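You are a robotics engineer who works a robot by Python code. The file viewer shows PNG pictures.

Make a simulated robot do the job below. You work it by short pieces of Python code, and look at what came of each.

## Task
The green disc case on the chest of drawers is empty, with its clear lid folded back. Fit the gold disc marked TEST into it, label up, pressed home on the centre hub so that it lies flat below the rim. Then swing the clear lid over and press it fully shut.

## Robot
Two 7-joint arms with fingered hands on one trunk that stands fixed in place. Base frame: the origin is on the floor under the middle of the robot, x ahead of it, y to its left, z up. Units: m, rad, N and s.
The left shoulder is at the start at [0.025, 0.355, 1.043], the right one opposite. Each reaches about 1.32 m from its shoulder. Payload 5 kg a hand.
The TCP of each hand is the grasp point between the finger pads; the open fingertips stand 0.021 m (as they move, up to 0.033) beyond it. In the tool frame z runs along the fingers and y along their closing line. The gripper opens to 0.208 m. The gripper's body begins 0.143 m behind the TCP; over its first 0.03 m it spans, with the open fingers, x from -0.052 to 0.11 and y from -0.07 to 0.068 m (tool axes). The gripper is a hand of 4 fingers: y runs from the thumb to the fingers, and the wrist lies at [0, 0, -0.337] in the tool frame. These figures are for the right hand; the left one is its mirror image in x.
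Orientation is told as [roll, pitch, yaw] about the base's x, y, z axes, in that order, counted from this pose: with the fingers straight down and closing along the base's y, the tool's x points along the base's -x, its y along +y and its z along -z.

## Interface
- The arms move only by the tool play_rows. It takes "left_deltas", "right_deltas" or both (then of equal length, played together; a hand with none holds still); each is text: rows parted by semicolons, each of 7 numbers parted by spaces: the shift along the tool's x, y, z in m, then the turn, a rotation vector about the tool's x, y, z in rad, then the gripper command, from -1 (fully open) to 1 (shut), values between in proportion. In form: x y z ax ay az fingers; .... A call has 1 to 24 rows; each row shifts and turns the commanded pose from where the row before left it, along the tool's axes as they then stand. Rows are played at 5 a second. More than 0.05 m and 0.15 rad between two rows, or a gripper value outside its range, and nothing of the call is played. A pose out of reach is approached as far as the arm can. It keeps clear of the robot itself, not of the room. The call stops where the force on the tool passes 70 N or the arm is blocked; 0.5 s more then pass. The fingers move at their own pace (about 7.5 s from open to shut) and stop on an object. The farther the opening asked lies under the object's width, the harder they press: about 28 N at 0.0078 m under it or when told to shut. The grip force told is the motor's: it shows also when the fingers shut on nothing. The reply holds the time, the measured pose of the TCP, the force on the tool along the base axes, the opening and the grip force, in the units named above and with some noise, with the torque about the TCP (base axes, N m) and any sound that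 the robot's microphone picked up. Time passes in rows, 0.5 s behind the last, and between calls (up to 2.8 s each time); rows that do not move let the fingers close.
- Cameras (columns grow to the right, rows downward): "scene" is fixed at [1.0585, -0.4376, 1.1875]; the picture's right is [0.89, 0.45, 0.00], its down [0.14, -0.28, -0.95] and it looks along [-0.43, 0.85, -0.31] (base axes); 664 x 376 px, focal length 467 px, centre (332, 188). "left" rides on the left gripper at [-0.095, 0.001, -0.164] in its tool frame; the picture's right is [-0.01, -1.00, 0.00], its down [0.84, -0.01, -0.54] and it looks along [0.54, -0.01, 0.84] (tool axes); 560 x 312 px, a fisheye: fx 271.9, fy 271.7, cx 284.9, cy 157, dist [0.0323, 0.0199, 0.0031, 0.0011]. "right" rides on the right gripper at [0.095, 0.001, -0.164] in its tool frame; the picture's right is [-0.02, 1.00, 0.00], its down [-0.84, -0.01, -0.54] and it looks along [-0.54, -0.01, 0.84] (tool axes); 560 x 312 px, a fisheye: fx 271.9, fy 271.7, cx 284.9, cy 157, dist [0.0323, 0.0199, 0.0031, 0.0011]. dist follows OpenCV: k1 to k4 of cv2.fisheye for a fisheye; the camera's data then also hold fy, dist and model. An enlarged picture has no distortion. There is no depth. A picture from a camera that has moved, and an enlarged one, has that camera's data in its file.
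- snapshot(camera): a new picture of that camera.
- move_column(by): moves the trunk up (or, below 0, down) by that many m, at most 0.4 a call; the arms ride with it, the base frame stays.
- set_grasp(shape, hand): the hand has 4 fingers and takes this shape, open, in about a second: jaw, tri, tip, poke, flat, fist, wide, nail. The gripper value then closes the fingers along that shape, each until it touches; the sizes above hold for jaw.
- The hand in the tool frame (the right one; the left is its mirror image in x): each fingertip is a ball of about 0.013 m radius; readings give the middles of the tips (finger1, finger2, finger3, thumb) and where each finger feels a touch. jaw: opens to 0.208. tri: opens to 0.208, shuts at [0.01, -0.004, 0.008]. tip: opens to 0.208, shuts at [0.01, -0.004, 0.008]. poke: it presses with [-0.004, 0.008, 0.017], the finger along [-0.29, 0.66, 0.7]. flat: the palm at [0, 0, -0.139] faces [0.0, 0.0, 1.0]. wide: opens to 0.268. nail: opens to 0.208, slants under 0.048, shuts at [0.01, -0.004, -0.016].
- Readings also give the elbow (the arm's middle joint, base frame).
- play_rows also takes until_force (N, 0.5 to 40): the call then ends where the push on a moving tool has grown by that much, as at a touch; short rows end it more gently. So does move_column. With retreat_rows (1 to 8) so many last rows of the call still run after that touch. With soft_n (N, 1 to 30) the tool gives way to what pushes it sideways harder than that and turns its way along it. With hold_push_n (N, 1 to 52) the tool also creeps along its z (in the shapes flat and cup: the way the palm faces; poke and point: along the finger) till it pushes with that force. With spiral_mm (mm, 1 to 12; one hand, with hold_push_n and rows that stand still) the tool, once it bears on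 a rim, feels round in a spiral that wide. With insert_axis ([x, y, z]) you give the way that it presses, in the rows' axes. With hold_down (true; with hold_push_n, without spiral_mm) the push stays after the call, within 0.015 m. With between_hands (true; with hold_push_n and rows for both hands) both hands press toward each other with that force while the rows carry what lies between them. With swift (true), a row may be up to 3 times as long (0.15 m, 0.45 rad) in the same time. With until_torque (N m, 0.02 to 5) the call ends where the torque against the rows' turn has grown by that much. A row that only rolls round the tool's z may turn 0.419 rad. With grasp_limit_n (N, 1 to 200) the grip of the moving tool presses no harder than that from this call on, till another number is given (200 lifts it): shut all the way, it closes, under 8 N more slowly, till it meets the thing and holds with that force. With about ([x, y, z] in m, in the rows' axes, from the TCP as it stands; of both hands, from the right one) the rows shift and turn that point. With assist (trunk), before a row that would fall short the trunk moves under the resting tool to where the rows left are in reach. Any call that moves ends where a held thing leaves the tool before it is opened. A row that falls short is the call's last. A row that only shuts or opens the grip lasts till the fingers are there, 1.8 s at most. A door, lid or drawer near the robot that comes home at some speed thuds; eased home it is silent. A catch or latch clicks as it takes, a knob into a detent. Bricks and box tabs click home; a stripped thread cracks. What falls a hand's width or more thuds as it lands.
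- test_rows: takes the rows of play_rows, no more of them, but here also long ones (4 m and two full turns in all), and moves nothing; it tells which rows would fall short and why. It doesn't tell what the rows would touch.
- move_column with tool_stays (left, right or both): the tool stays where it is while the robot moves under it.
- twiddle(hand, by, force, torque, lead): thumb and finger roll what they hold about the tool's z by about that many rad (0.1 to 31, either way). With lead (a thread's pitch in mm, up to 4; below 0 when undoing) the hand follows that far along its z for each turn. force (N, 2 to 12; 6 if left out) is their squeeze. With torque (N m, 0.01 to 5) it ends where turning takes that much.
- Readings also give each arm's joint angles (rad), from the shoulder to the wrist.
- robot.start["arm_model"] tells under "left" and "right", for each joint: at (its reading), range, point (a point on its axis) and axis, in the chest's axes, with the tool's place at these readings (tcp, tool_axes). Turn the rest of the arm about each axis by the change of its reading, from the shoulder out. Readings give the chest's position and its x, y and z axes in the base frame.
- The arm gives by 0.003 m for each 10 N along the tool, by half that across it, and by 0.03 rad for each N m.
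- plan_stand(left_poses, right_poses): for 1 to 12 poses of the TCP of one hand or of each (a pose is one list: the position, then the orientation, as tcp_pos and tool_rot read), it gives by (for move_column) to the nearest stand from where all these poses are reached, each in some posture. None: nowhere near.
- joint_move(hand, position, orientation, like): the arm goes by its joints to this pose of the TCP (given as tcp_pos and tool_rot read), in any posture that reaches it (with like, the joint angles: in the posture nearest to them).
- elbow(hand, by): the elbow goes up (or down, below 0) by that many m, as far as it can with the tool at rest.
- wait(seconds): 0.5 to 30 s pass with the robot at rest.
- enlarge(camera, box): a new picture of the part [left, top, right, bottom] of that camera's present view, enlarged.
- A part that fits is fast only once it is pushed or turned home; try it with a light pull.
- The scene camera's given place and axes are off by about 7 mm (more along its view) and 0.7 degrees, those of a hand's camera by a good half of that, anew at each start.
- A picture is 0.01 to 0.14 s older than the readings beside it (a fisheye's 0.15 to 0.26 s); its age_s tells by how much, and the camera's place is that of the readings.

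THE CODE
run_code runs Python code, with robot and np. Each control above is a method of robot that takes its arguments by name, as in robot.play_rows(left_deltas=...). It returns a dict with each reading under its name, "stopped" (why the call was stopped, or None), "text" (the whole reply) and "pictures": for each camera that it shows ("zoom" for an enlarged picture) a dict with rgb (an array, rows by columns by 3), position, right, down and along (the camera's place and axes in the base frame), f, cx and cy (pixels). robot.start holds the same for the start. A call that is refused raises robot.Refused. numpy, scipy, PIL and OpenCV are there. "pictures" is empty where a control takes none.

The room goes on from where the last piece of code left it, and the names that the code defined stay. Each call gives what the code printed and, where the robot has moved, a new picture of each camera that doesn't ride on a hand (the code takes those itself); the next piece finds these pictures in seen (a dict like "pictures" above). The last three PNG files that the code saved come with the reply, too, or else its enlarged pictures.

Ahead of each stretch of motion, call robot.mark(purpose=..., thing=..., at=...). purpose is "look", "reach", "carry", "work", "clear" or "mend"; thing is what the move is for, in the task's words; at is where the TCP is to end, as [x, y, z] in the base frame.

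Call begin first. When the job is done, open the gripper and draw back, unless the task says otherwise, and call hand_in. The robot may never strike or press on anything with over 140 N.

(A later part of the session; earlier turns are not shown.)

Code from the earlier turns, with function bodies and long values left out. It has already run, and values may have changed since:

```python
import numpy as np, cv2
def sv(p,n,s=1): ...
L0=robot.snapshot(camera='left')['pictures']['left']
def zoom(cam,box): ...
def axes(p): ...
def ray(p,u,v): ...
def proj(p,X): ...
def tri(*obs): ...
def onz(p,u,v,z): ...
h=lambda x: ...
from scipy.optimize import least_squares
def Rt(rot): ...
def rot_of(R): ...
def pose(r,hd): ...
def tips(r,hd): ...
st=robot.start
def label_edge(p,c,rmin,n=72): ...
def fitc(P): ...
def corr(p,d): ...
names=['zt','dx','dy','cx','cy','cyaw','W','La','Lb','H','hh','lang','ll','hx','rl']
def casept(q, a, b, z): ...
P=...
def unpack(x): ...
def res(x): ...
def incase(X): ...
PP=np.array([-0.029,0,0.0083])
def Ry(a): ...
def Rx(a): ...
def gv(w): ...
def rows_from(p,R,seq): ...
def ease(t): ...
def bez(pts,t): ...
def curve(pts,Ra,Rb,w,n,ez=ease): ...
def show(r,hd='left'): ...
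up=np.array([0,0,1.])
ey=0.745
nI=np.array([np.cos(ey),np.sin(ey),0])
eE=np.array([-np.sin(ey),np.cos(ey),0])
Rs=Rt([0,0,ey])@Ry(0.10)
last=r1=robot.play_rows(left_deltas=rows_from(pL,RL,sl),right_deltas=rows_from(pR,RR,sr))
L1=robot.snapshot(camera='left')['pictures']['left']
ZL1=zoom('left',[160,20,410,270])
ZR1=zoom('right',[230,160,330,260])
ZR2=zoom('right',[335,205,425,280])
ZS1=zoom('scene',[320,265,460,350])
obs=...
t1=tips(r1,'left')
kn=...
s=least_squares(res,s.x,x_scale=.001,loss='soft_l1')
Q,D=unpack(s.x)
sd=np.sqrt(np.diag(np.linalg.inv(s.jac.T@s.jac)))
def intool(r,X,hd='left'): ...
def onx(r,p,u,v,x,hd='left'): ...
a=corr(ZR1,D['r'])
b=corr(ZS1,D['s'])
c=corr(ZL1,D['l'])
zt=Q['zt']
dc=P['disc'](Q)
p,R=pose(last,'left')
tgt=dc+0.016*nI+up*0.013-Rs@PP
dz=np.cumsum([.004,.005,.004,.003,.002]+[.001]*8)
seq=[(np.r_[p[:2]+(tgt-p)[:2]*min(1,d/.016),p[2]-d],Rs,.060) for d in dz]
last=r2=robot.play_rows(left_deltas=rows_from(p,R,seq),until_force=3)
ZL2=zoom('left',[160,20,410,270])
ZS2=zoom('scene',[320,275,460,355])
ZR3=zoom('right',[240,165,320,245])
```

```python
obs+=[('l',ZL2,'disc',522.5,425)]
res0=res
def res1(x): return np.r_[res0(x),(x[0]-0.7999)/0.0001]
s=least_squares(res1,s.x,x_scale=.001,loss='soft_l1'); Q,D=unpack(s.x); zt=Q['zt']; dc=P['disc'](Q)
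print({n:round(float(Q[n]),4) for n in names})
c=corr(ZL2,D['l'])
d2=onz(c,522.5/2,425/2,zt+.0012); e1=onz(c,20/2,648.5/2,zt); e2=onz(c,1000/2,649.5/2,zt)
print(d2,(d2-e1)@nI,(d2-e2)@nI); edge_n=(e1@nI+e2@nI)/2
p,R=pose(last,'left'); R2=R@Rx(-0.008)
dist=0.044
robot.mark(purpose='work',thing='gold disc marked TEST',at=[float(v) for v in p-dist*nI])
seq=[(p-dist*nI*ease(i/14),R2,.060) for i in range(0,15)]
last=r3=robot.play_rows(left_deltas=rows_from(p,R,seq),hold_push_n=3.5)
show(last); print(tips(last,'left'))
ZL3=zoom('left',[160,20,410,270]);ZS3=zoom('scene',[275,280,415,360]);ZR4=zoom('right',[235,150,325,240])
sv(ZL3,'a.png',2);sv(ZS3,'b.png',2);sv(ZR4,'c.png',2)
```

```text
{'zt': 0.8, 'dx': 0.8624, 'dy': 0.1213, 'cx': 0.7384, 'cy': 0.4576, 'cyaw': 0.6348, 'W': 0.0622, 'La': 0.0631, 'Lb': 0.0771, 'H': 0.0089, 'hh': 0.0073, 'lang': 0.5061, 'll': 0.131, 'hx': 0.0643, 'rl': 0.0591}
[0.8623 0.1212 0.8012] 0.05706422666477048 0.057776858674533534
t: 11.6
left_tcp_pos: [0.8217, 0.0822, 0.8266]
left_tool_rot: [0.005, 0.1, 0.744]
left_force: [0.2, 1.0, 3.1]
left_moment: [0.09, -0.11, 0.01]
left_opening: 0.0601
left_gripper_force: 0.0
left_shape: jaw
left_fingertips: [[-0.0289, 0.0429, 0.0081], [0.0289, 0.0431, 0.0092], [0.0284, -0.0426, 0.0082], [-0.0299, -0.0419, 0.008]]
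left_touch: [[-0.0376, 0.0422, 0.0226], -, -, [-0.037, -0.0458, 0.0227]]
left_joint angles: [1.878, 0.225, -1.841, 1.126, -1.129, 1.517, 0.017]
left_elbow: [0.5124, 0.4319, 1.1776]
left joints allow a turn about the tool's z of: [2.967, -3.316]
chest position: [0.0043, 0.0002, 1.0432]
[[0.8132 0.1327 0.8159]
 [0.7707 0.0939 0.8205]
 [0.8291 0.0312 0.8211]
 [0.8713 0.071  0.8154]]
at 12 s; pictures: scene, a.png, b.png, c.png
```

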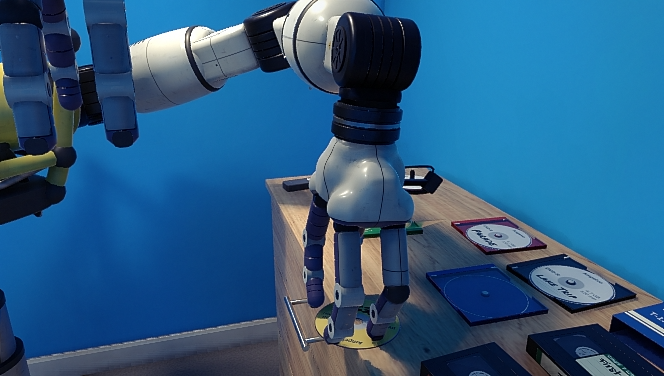

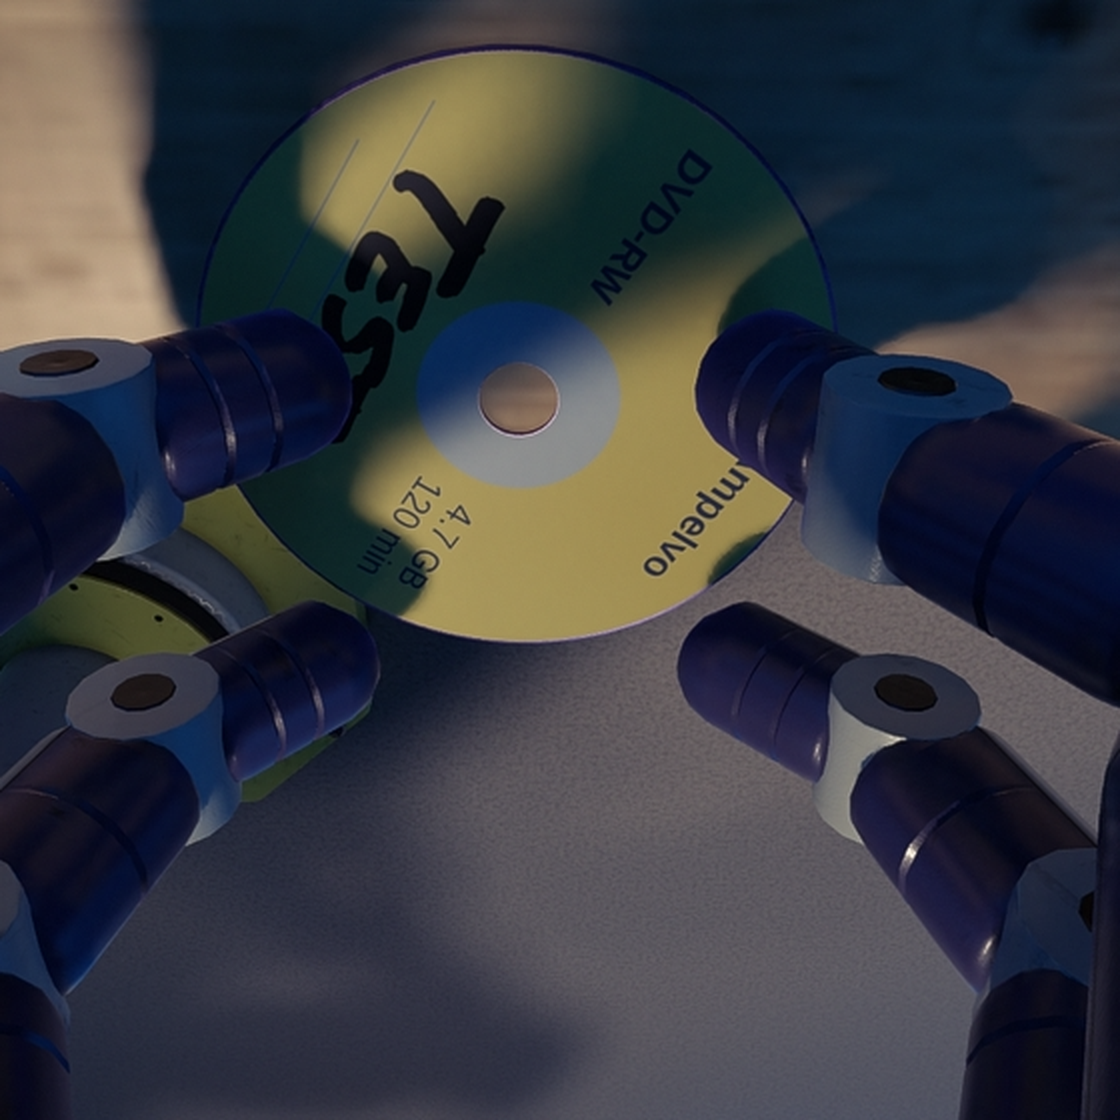

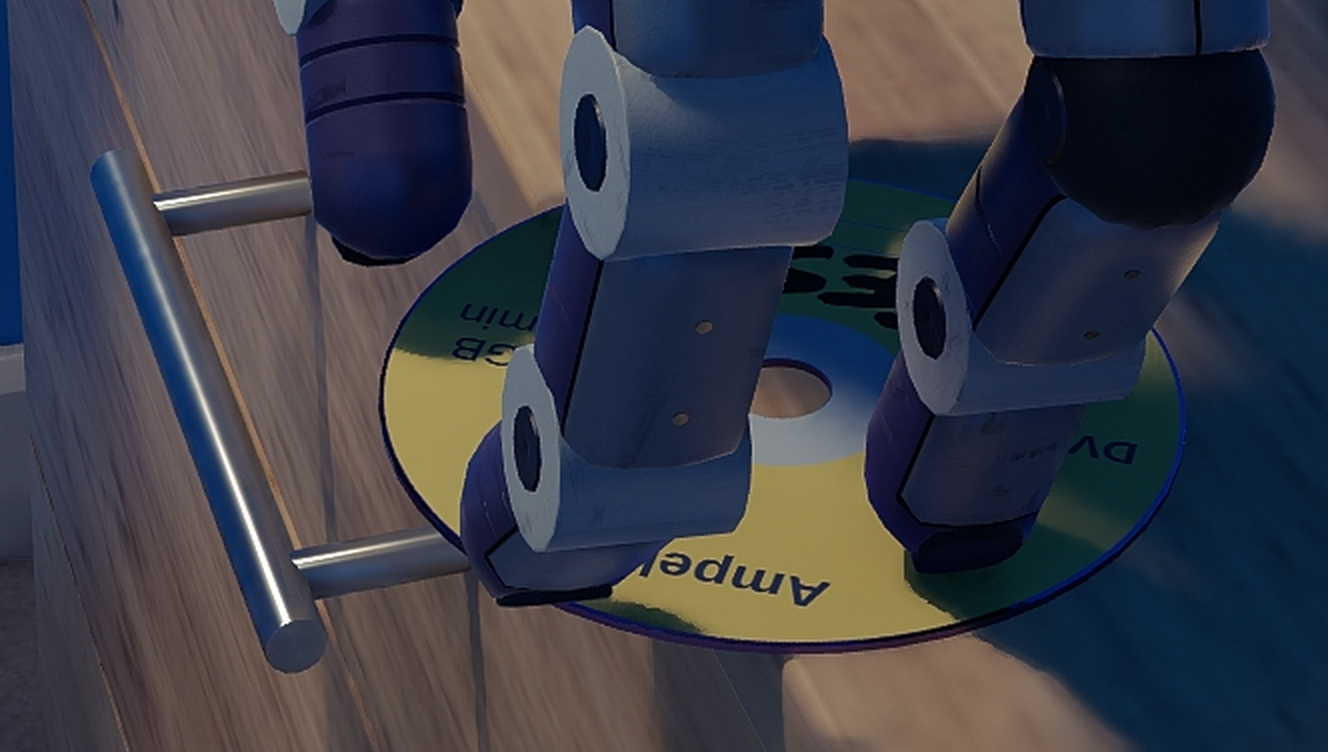

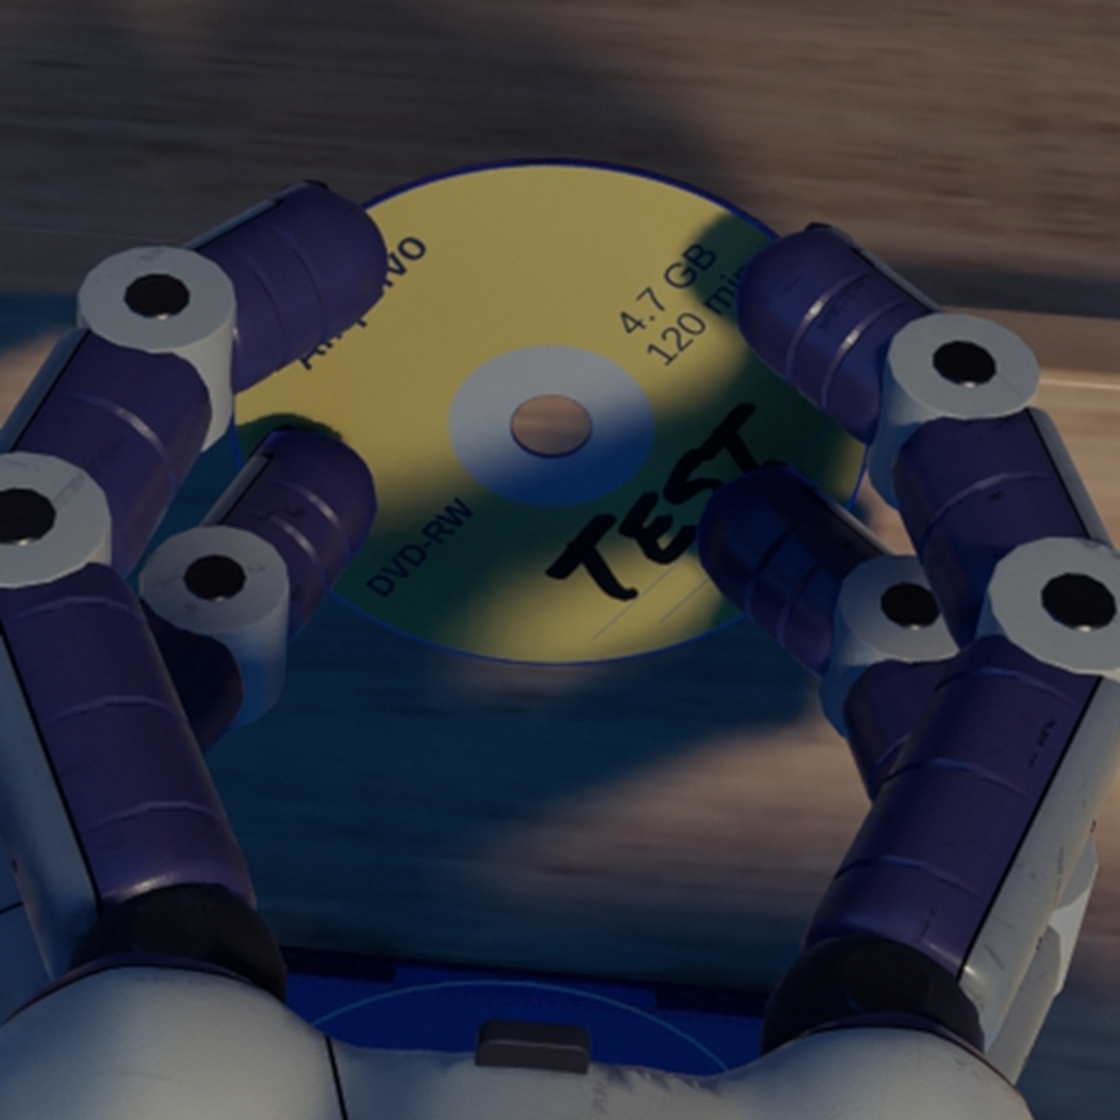

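```python
d3=onz(corr(ZL3,D['l']),518.5/2,398.5/2,zt+.0012); d3r=onz(corr(ZR4,D['r']),551.5/2,426.5/2,zt+.0012); d2r=onz(corr(ZR3,D['r']),526.5/2,448.5/2,zt+.0012)
print(d3,d3@nI-edge_n,(d3-d2)@nI,(d3-d2)@eE,'| right cam',(d3r-d2r)@nI,(d3r-d2r)@eE,d2r)
print(intool(r2,d2),intool(r3,d3))
ZA=zoom('scene',[315,315,395,360]); print(ZA['f'])
sv(np.clip(ZA['rgb'].astype(float)**0.75*5,0,255).astype(np.uint8)[100:330,60:600],'a.png',3)
```

```text
[0.8338 0.0951 0.8012] 0.018802918979797134 -0.03861762368985483 9.676982054333187e-05 | right cam -0.03850140064885318 0.0010380926328357053 [0.8627 0.1224 0.8012]
[-0.0151  0.0006  0.0257] [-0.0201  0.0011  0.0236]
3879.4
at 12 s; pictures: a.png
```

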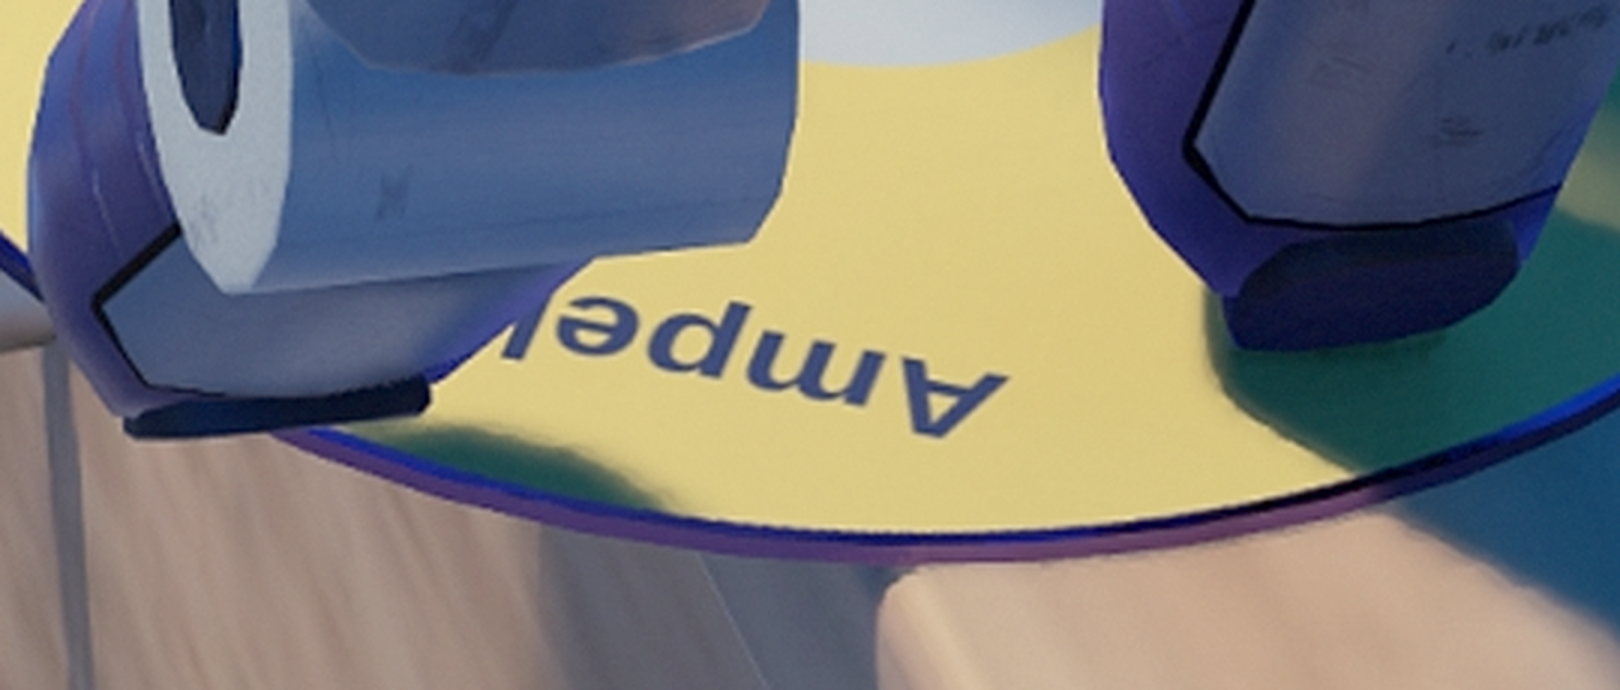

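```python
def tri2(a,ua,va,b,ub,vb): return tri((corr(a,D['s']),ua/2,va/2),(corr(b,D['r']),ub/2,vb/2))
print('f3 dip',tri2(ZS2,428,427,ZR3,104,365),tri2(ZS3,527,449,ZR4,157,295))
print('th dip',tri2(ZS2,811,305,ZR3,160,655),tri2(ZS3,930,318,ZR4,214,577))
p,R=pose(last,'left')
dist=0.0085
robot.mark(purpose='work',thing='gold disc marked TEST',at=[float(v) for v in p-dist*nI])
seq=[(p-dist*nI*ease(i/5),R,.060) for i in range(1,6)]
last=r4=robot.play_rows(left_deltas=rows_from(p,R,seq),hold_push_n=2.5)
show(last); print(tips(last,'left'))
ZL4=zoom('left',[160,20,410,270])
sv(ZL4,'a.png',2)
```

```text
f3 dip (array([0.869 , 0.0362, 0.8502]), [0.0001, 0.0001]) (array([0.8365, 0.0064, 0.8488]), [0.0001, 0.0001])
th dip (array([0.9058, 0.0838, 0.8511]), [0.0, 0.0]) (array([0.8728, 0.0547, 0.8496]), [0.0001, 0.0001])
t: 12.9
left_tcp_pos: [0.8162, 0.0766, 0.8278]
left_tool_rot: [0.008, 0.099, 0.744]
left_force: [-0.2, 0.5, 2.8]
left_moment: [0.02, -0.08, -0.02]
left_opening: 0.0587
left_gripper_force: 0.1
left_shape: jaw
left_fingertips: [[-0.0296, 0.0425, 0.0096], [0.0289, 0.0431, 0.0092], [0.0284, -0.0426, 0.0082], [-0.0298, -0.0432, 0.0091]]
left_touch: [[-0.0375, 0.0418, 0.0236], -, -, [-0.037, -0.0473, 0.0227]]
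left_joint angles: [1.881, 0.223, -1.84, 1.14, -1.127, 1.515, 0.035]
left_elbow: [0.512, 0.4334, 1.1798]
left joints allow a turn about the tool's z of: [2.967, -3.142]
chest position: [0.0044, 0.0002, 1.0432]
[[0.8084 0.1273 0.8157]
 [0.7652 0.0883 0.8218]
 [0.8236 0.0256 0.8221]
 [0.8665 0.0643 0.8155]]
at 13 s; pictures: scene, a.png
```

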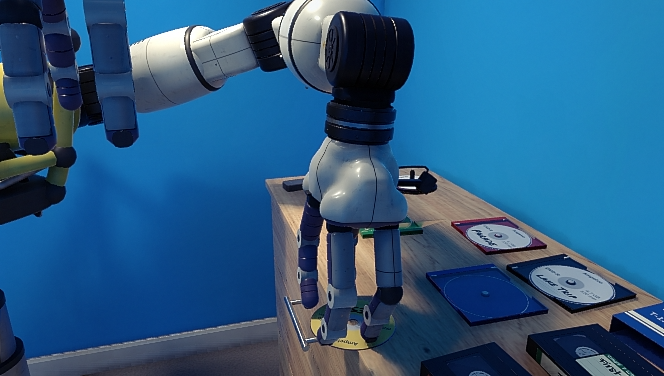

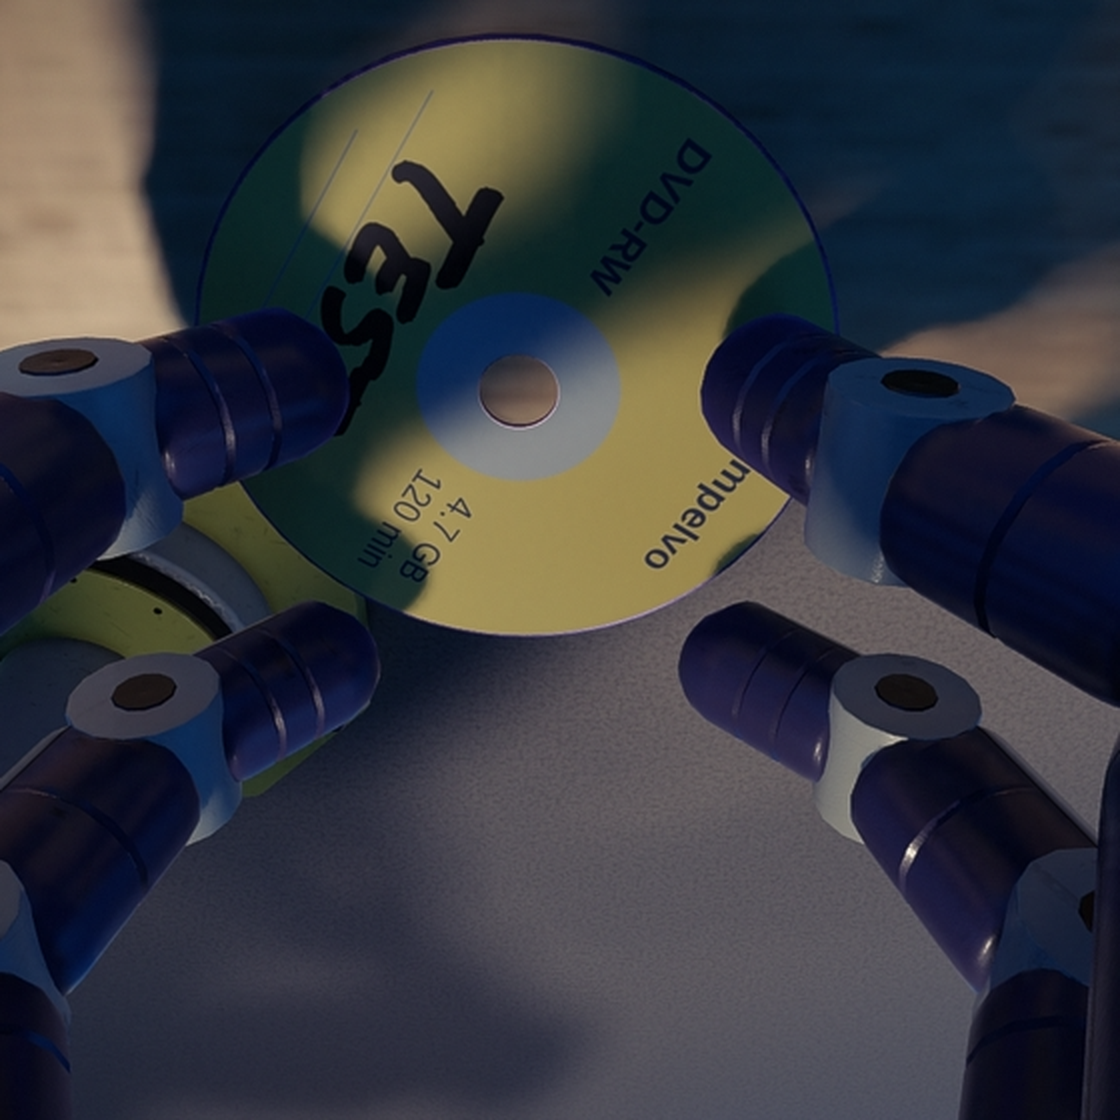

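```python
d4=onz(corr(ZL4,D['l']),519/2,391/2,zt+.0012+.0005); d4[2]=zt+.0012
print(d4,d4@nI-edge_n,(d4-d2)@eE)
p,R=pose(last,'left')
tilt=0.09; Rn=Rt([0,0,ey])@Ry(-tilt)
m=d4@nI-edge_n
GP=np.array([0,0,0.0223])
gpos=np.r_[d4[:2],zt+m*np.sin(tilt)]-Rn@GP
hv=gpos+up*0.007
robot.mark(purpose='reach',thing='gold disc marked TEST',at=[float(v) for v in gpos])
p1=p+up*0.004
seq=[(p+up*.0015,R,.060),(p1,R,.060)]+curve([p1,(p1+hv)/2+up*0.002,hv],R,Rn,.093,9)
last=r5=robot.play_rows(left_deltas=rows_from(p,R,seq))
show(last); print(hv)
ZL5=zoom('left',[145,30,425,290]);ZS5=zoom('scene',[275,280,415,360]);ZR5=zoom('right',[235,150,325,240])
sv(ZL5,'a.png',2);sv(ZS5,'b.png',2);sv(ZR5,'c.png',2)
```

```text
[0.8275 0.0902 0.8012] 0.010871805072783625 0.0007786473331709563
t: 15.4
left_tcp_pos: [0.826, 0.0874, 0.8302]
left_tool_rot: [-0.006, -0.086, 0.745]
left_force: [-0.1, -1.4, 0.0]
left_moment: [0.0, 0.02, -0.02]
left_opening: 0.0932
left_gripper_force: 0.2
left_shape: jaw
left_fingertips: [[-0.029, 0.0591, 0.0081], [0.0284, 0.059, 0.0077], [0.0294, -0.0594, 0.008], [-0.03, -0.0586, 0.008]]
left_joint angles: [1.939, 0.22, -1.897, 1.251, -1.251, 1.461, 0.136]
left_elbow: [0.5037, 0.4334, 1.2044]
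left joints allow a turn about the tool's z of: [3.142, -3.142]
chest position: [0.0045, 0.0002, 1.0432]
[0.8261 0.0888 0.8301]
at 15 s; pictures: scene, a.png, b.png, c.png
```

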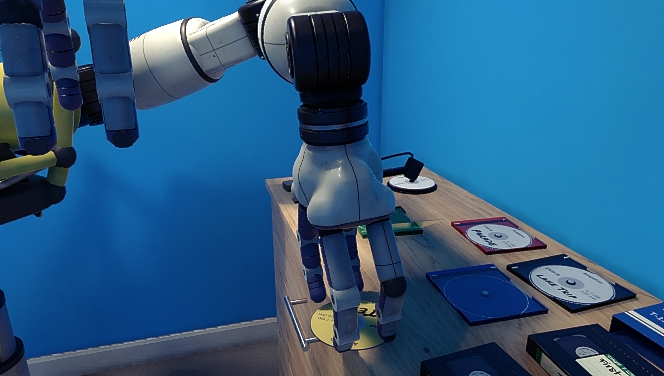

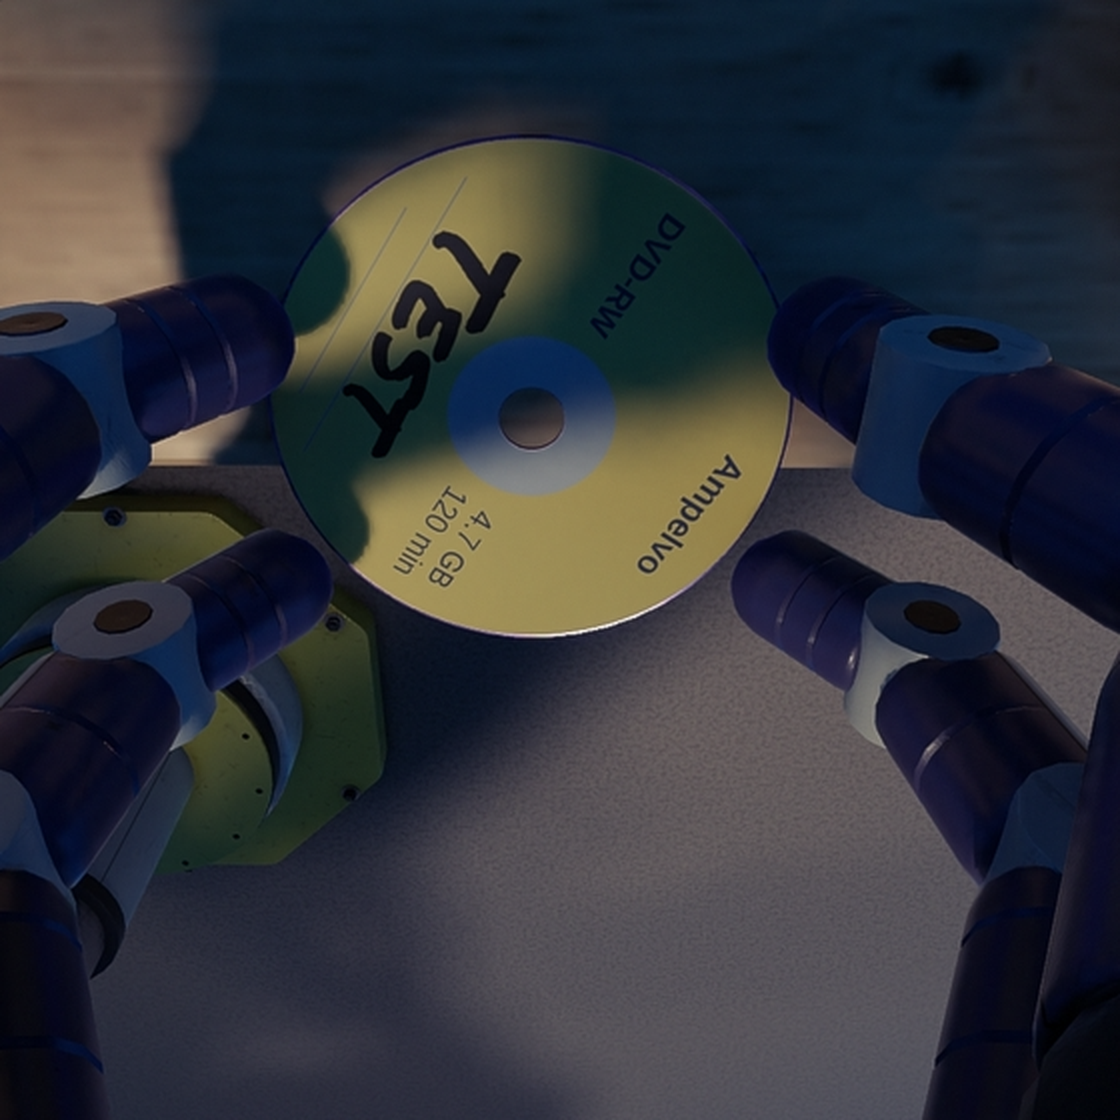

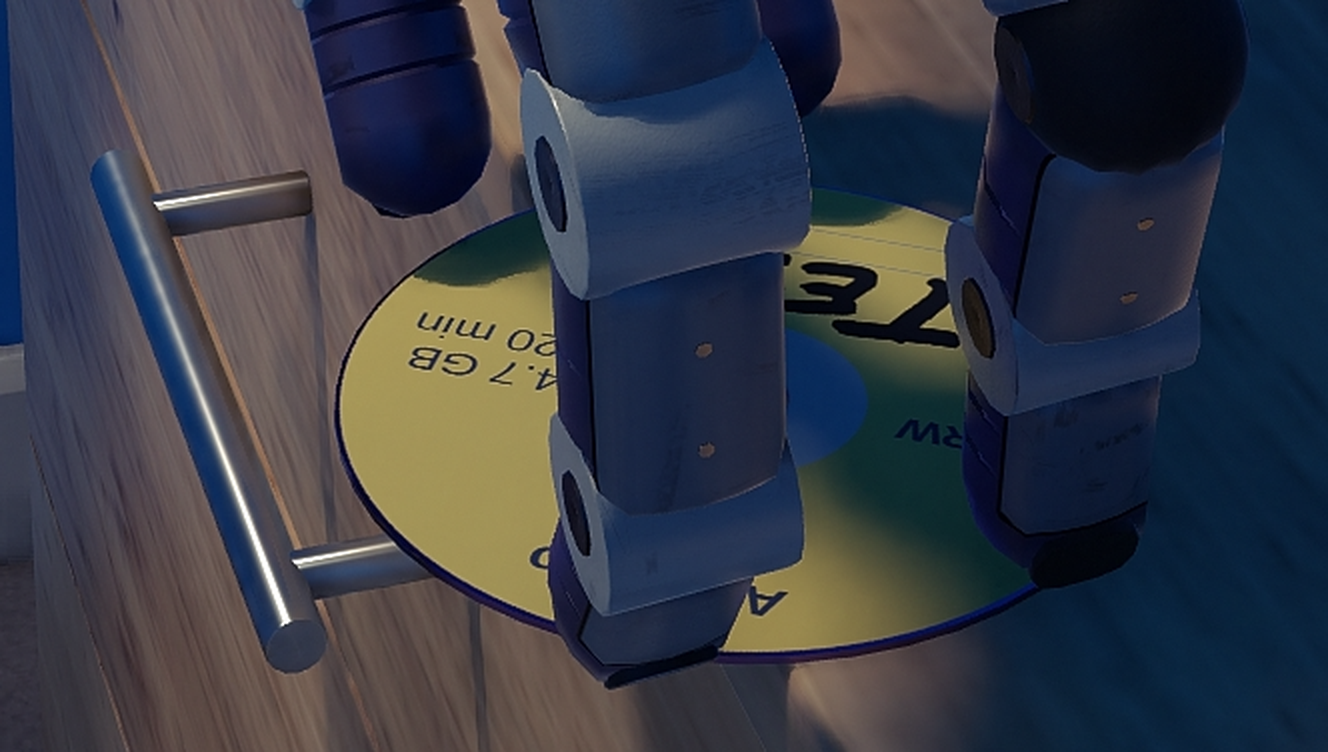

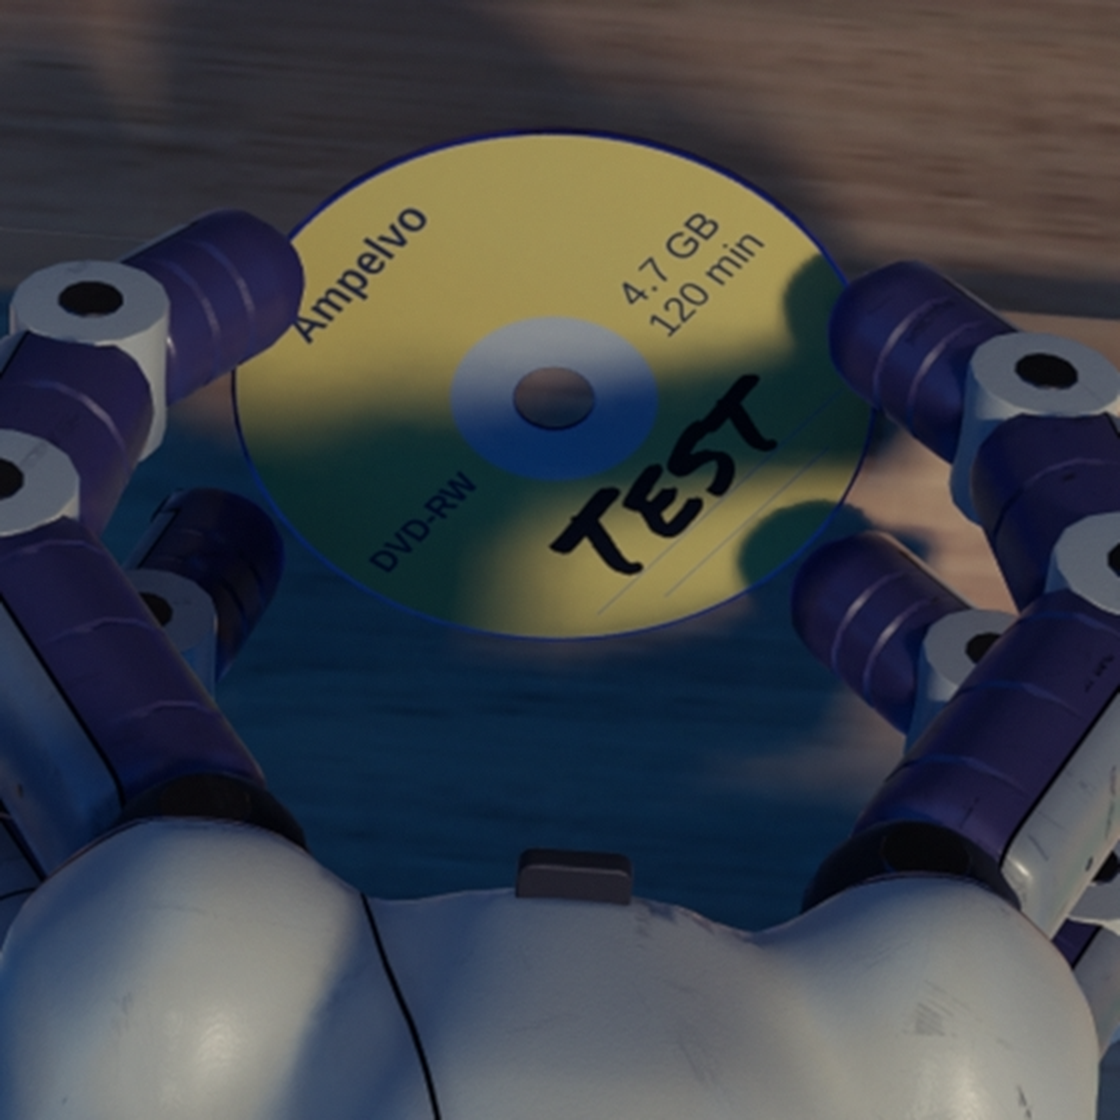

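```python
c=corr(ZL5,D['l']); d5=onz(c,531.5/2,418/2,zt+.0012); d5r=onz(corr(ZR5,D['r']),554/2,399/2,zt+.0012)
print(d5,d5r,intool(r5,d5),intool(r5,d5r), (d5-onz(c,800/2,468/2,zt))@nI)
pp,RR_=pose(r5,'left')
for t in ([-.029,.059,.0083],[.029,.059,.0083],[.029,-.059,.0083],[-.029,-.059,.0083]):
    X=pp+RR_@t; print(proj(c,X)*2,proj(corr(ZR5,D['r']),X)*2,proj(corr(ZS5,D['s']),X)*2)
for nm,a,b in(('f1',(228,341),(862,603)),('f2',(272,590),(903,333)),('f3',(790,591),(231,281)),('th',(834,343),(213,558))):
    X,e=tri((c,a[0]/2,a[1]/2),(corr(ZR5,D['r']),b[0]/2,b[1]/2)); print(nm,intool(r5,X),e)
X,e=tri((c,531.5/2,418/2),(corr(ZR5,D['r']),554/2,399/2)); print(X,intool(r5,X),e)
```

```text
[0.8297 0.0916 0.8012] [0.8289 0.0923 0.8012] [-0.003   0.0007  0.0294] [-0.0029  0.0018  0.0294] 0.012842304468986524
[228.832  340.7757] [849.4453 602.9425] [764.6042  48.1852]
[276.032  584.1622] [890.768  338.1326] [417.2222 132.4811]
[790.7198 585.9299] [220.6892 287.8227] [649.1616 578.1743]
[833.4291 344.271 ] [209.3382 557.5848] [1053.6765  468.1943]
f1 [-0.0289  0.0604  0.0089] [0.001, 0.001]
f2 [0.0305 0.0606 0.0081] [0.0004, 0.0004]
f3 [ 0.0303 -0.0581  0.0082] [0.0009, 0.0009]
th [-0.0292 -0.0587  0.0083] [0.0004, 0.0004]
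[0.8293 0.0919 0.8011] [-0.003   0.0012  0.0295] [0.0006, 0.0006]
at 15 s; pictures: none, as the robot has not moved
```

```python
p,R=pose(last,'left')
gpos=p+0.0027*nI+0.0003*eE; gpos[2]=0.8232
robot.mark(purpose='reach',thing='gold disc marked TEST',at=[float(v) for v in gpos])
dz=np.cumsum([.0006,.001,.0012,.0012,.001,.001,.0008,.0006,.0005,.0005,.0005])
seq=[(np.r_[p[:2]+(gpos-p)[:2]*min(1,(i+1)/2),p[2]-d],Rn,.093) for i,d in enumerate(dz)]
last=r6=robot.play_rows(left_deltas=rows_from(p,R,seq),until_force=1.8)
show(last); print(gpos)
ZL6=zoom('left',[145,30,425,290]);ZS6=zoom('scene',[295,290,410,358]);ZR6=zoom('right',[240,152,320,215])
def br(z): return (255*(z['rgb']/255.)**0.6).astype(np.uint8)
sv(br(ZL6),'a.png',2);sv(br(ZS6),'b.png',2);sv(br(ZR6),'c.png',2)
```

```text
t: 17.9
left_tcp_pos: [0.8272, 0.0907, 0.8213]
left_tool_rot: [0.001, -0.085, 0.744]
left_force: [0.3, 1.0, 0.1]
left_moment: [0.05, -0.02, 0.04]
left_opening: 0.0932
left_gripper_force: 0.0
left_shape: jaw
left_fingertips: [[-0.029, 0.0591, 0.0081], [0.0284, 0.059, 0.0077], [0.0294, -0.0594, 0.008], [-0.03, -0.0586, 0.008]]
left_touch: [[-0.0222, 0.0592, 0.0233], -, [0.0264, -0.0532, 0.0196], -]
left_joint angles: [1.93, 0.216, -1.902, 1.244, -1.257, 1.461, 0.131]
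left_elbow: [0.5056, 0.4327, 1.2032]
left joints allow a turn about the tool's z of: [3.142, -3.142]
chest position: [0.0045, 0.0002, 1.0432]
[0.8278 0.0895 0.8232]
at 18 s; pictures: scene, a.png, b.png, c.png
```

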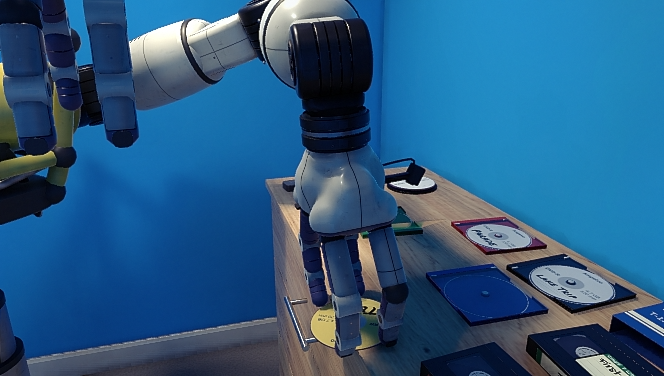

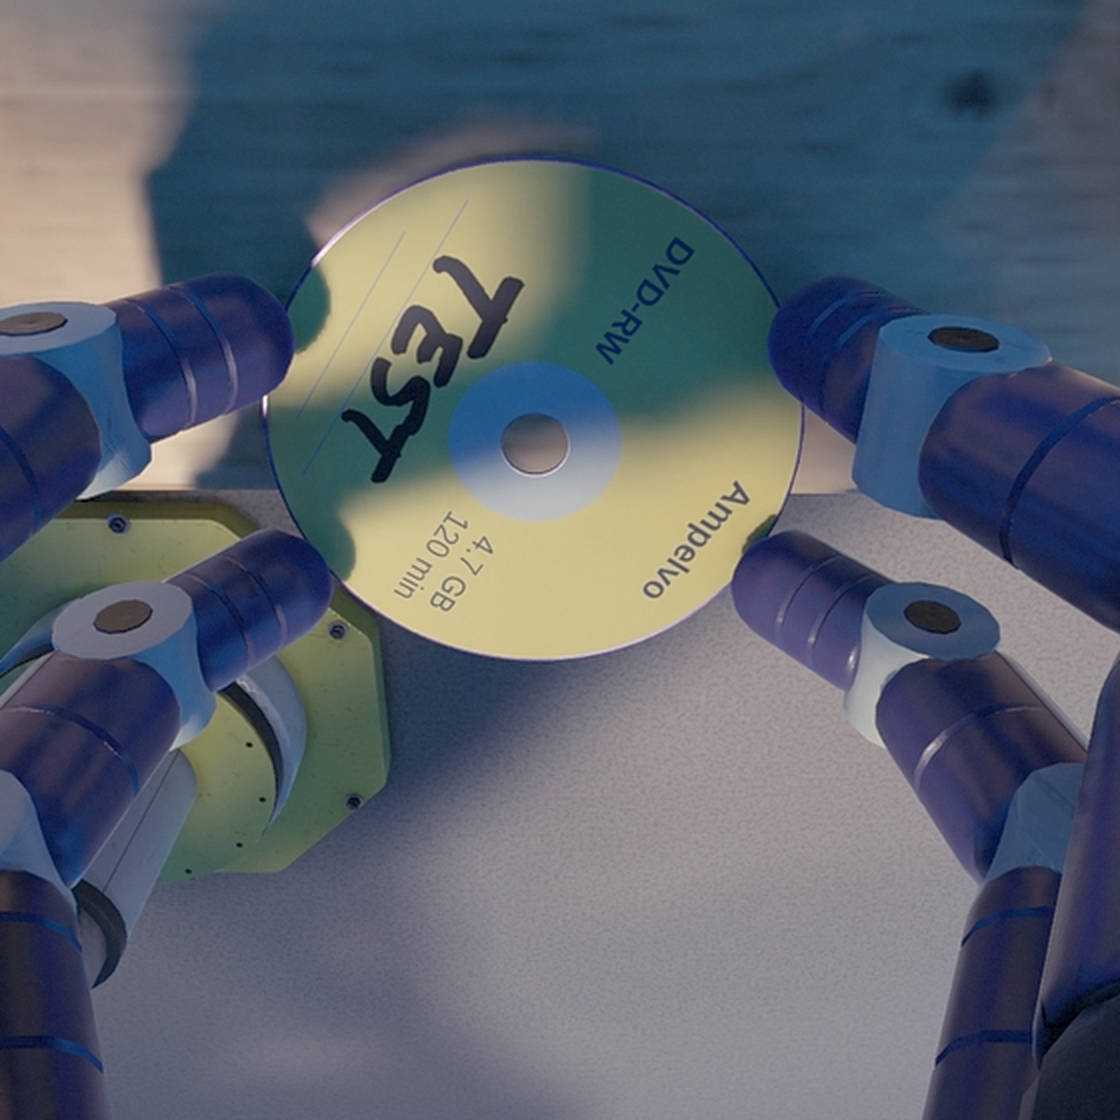

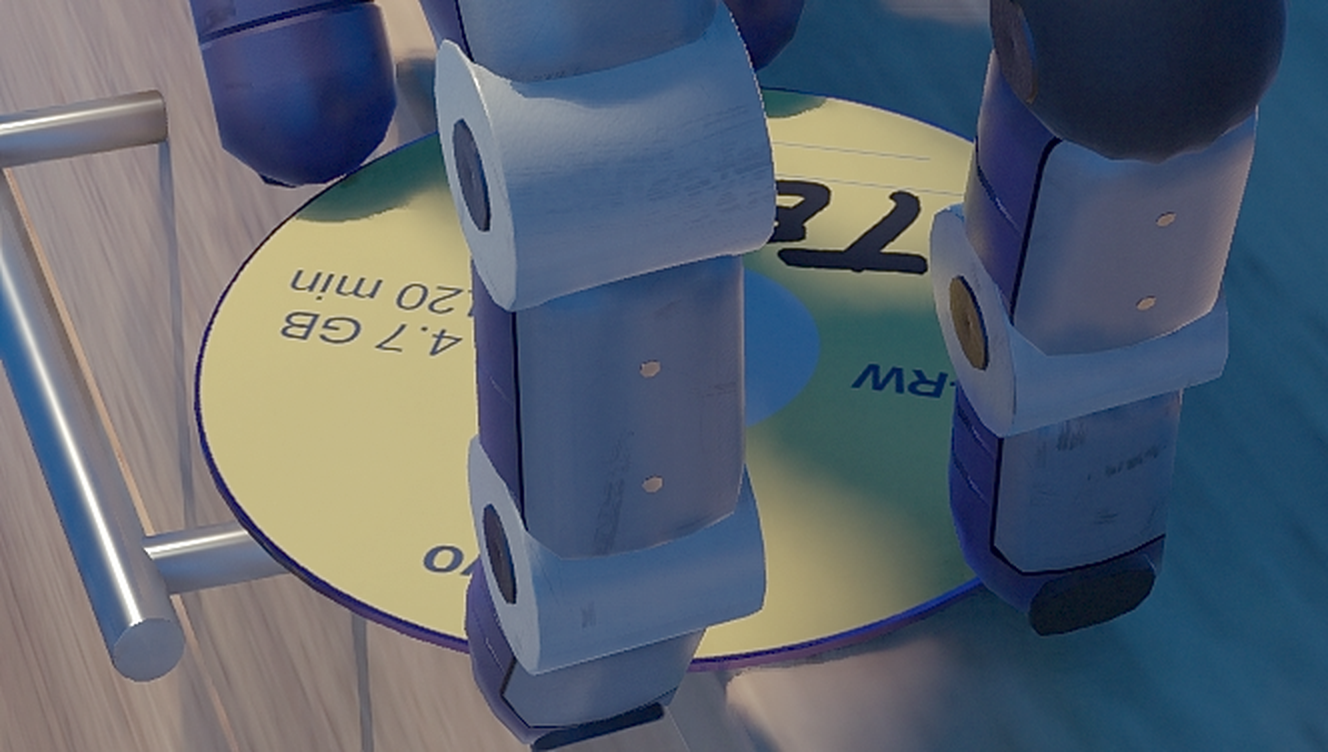

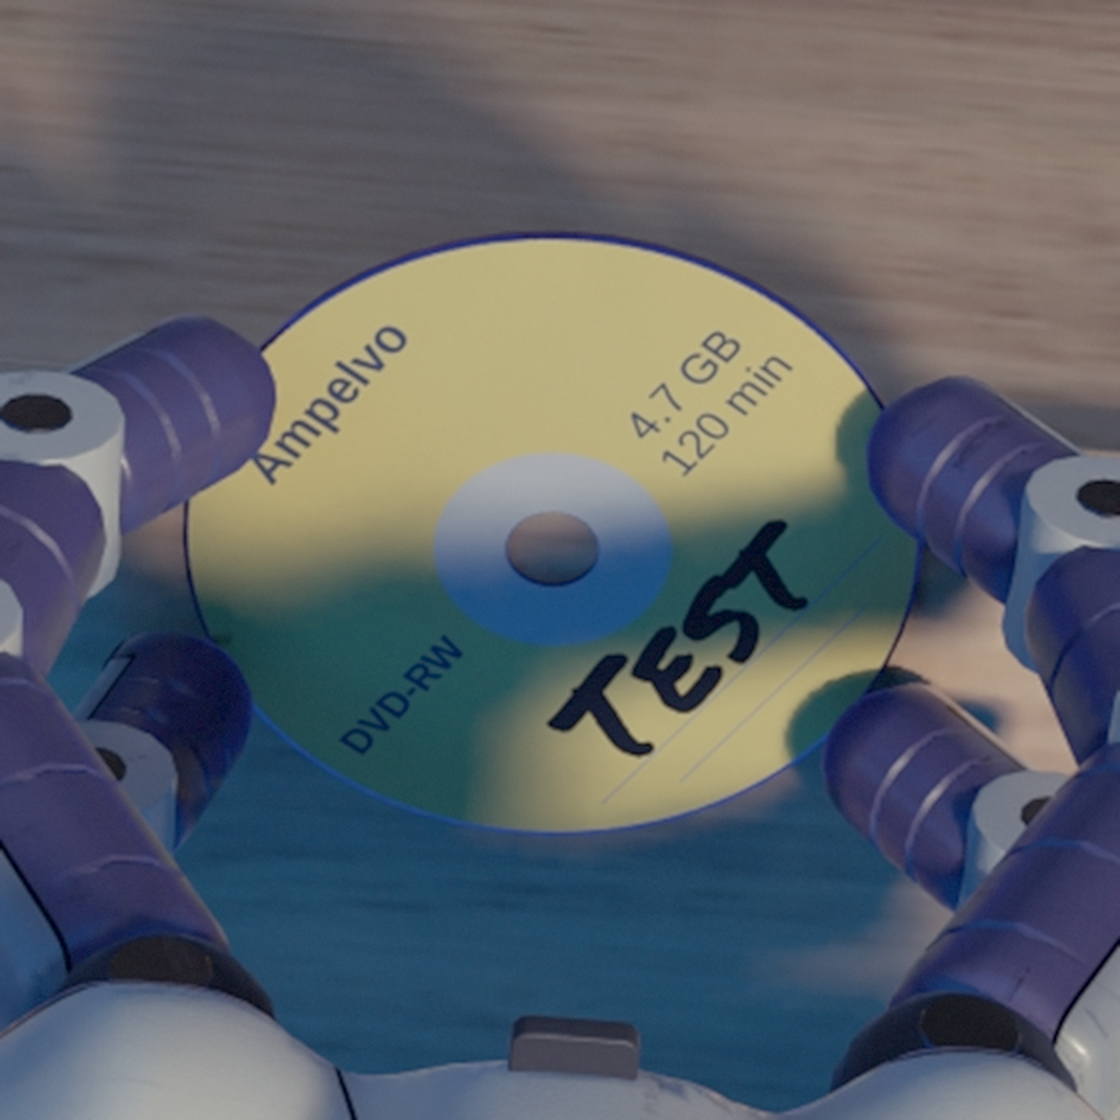

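```python
c=corr(ZL6,D['l']);a=corr(ZR6,D['r']); c5=corr(ZL5,D['l']);a5=corr(ZR5,D['r'])
for nm,u,v,u5,v5 in(('centre',(535,444),(552,549),(531.5,418),(554,399)),('line end',(468,199),(602,804),(467,177),(598,615)),('line2',(406,231),(680,783),(406,208),(665,597)),('T end',(376,482),(785,522),(376,458),(757,375))):
    X,e=tri((c,u[0]/2,u[1]/2),(a,v[0]/2,v[1]/2)); X5,e5=tri((c5,u5[0]/2,u5[1]/2),(a5,v5[0]/2,v5[1]/2)); print(nm,X,X5,intool(r6,X),e)
```

```text
centre [0.8295 0.0925 0.8006] [0.8293 0.0919 0.8011] [-0.0011 -0.0003  0.0209] [0.0004, 0.0004]
line end [0.8592 0.1373 0.8029] [0.8587 0.1364 0.8017] [-0.0533  0.0126  0.023 ] [0.0004, 0.0004]
line2 [0.8461 0.1425 0.803 ] [0.8457 0.1416 0.8018] [-0.0473  0.0253  0.0224] [0.0005, 0.0005]
T end [0.7976 0.1131 0.8008] [0.7973 0.1122 0.8015] [0.0083 0.0365 0.0199] [0.0007, 0.0007]
at 18 s; pictures: none, as the robot has not moved
```

```python
def projN(p,X):
    c=(X-p['position'])@axes(p); return np.stack([p['cx']+p['f']*c[...,0]/c[...,2],p['cy']+p['f']*c[...,1]/c[...,2]],-1)
def rect(p,o,ex,ey_,half=0.07,res=0.0002):
    g=np.arange(-half,half,res); U,V=np.meshgrid(g,g); X=o+U[...,None]*ex+V[...,None]*ey_
    uv=(projN(p,X)-0.5).astype(np.float32); return cv2.remap(p['rgb'],uv[...,0],uv[...,1],cv2.INTER_CUBIC)
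def samepose(p,q):
    p=dict(p)
    for k in('position','right','down','along'): p[k]=q[k]
    return p
def shift(A,B,u,v,w=28):
    g=lambda I:np.log(I[...,1].astype(np.float32)+8)
    hp=lambda I:g(I)-cv2.GaussianBlur(g(I),(0,0),5)
    m=cv2.matchTemplate(hp(B)[v-w-30:v+w+30,u-w-30:u+w+30],hp(A)[v-w:v+w,u-w:u+w],cv2.TM_CCOEFF_NORMED)
    j,i=np.unravel_index(m.argmax(),m.shape)
    f=lambda a,b,c:(a-c)/(2*(a-2*b+c))
    return np.array([i-30+f(*m[j,i-1:i+2]),j-30+f(*m[j-1:j+2,i])]),m.max()
o=d5.copy()
s5,s6=corr(ZS5,D['s']),corr(ZS6,D['s']); a6=corr(samepose(ZR6,ZR5),D['r'])
I=[rect(p,o,eE,nI) for p in(s5,s6,a5,a6)]
sv(np.vstack([np.hstack(I[:2]),np.hstack(I[2:])]),'a.png')
for nm,(u,v) in (('4.7GB',(475,352)),('ES',(860,300))):
    X=onz(s5,u/2,v/2,o[2]); iu,iv=int(((X-o)@eE+.07)/.0002),int(((X-o)@nI+.07)/.0002)
    d1,q1=shift(I[0],I[1],iu,iv);d2_,q2=shift(I[2],I[3],iu,iv)
    X1=X+.0002*(d1[0]*eE+d1[1]*nI);X2=X+.0002*(d2_[0]*eE+d2_[1]*nI)
    o1,o2=s6['position'],a6['position'];A_=np.zeros((3,3));b_=np.zeros(3)
    for oo,XX in((o1,X1),(o2,X2)):
        d=(XX-oo)/np.linalg.norm(XX-oo);M=np.eye(3)-np.outer(d,d);A_+=M;b_+=M@oo
    Y=np.linalg.solve(A_,b_)-X
    print(nm,'n,e',(X-o)@nI,(X-o)@eE,d1,d2_,q1,q2,'moved mm n,e,z',1e3*np.array([Y@nI,Y@eE,Y[2]]))
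```

```text
4.7GB n,e -0.03422190976425862 0.024044228354580886 [-12.4877  -3.9707] [ 0.3946 -3.3159] 0.7028967 0.95552015 moved mm n,e,z [ 0.155  0.154 -1.639]
ES n,e 0.02625080856437648 0.0197415397889506 [20.3533  6.1192] [1.1876 6.089 ] 0.6959124 0.9666366 moved mm n,e,z [-0.5272  0.0983  2.5281]
at 18 s; pictures: a.png
```

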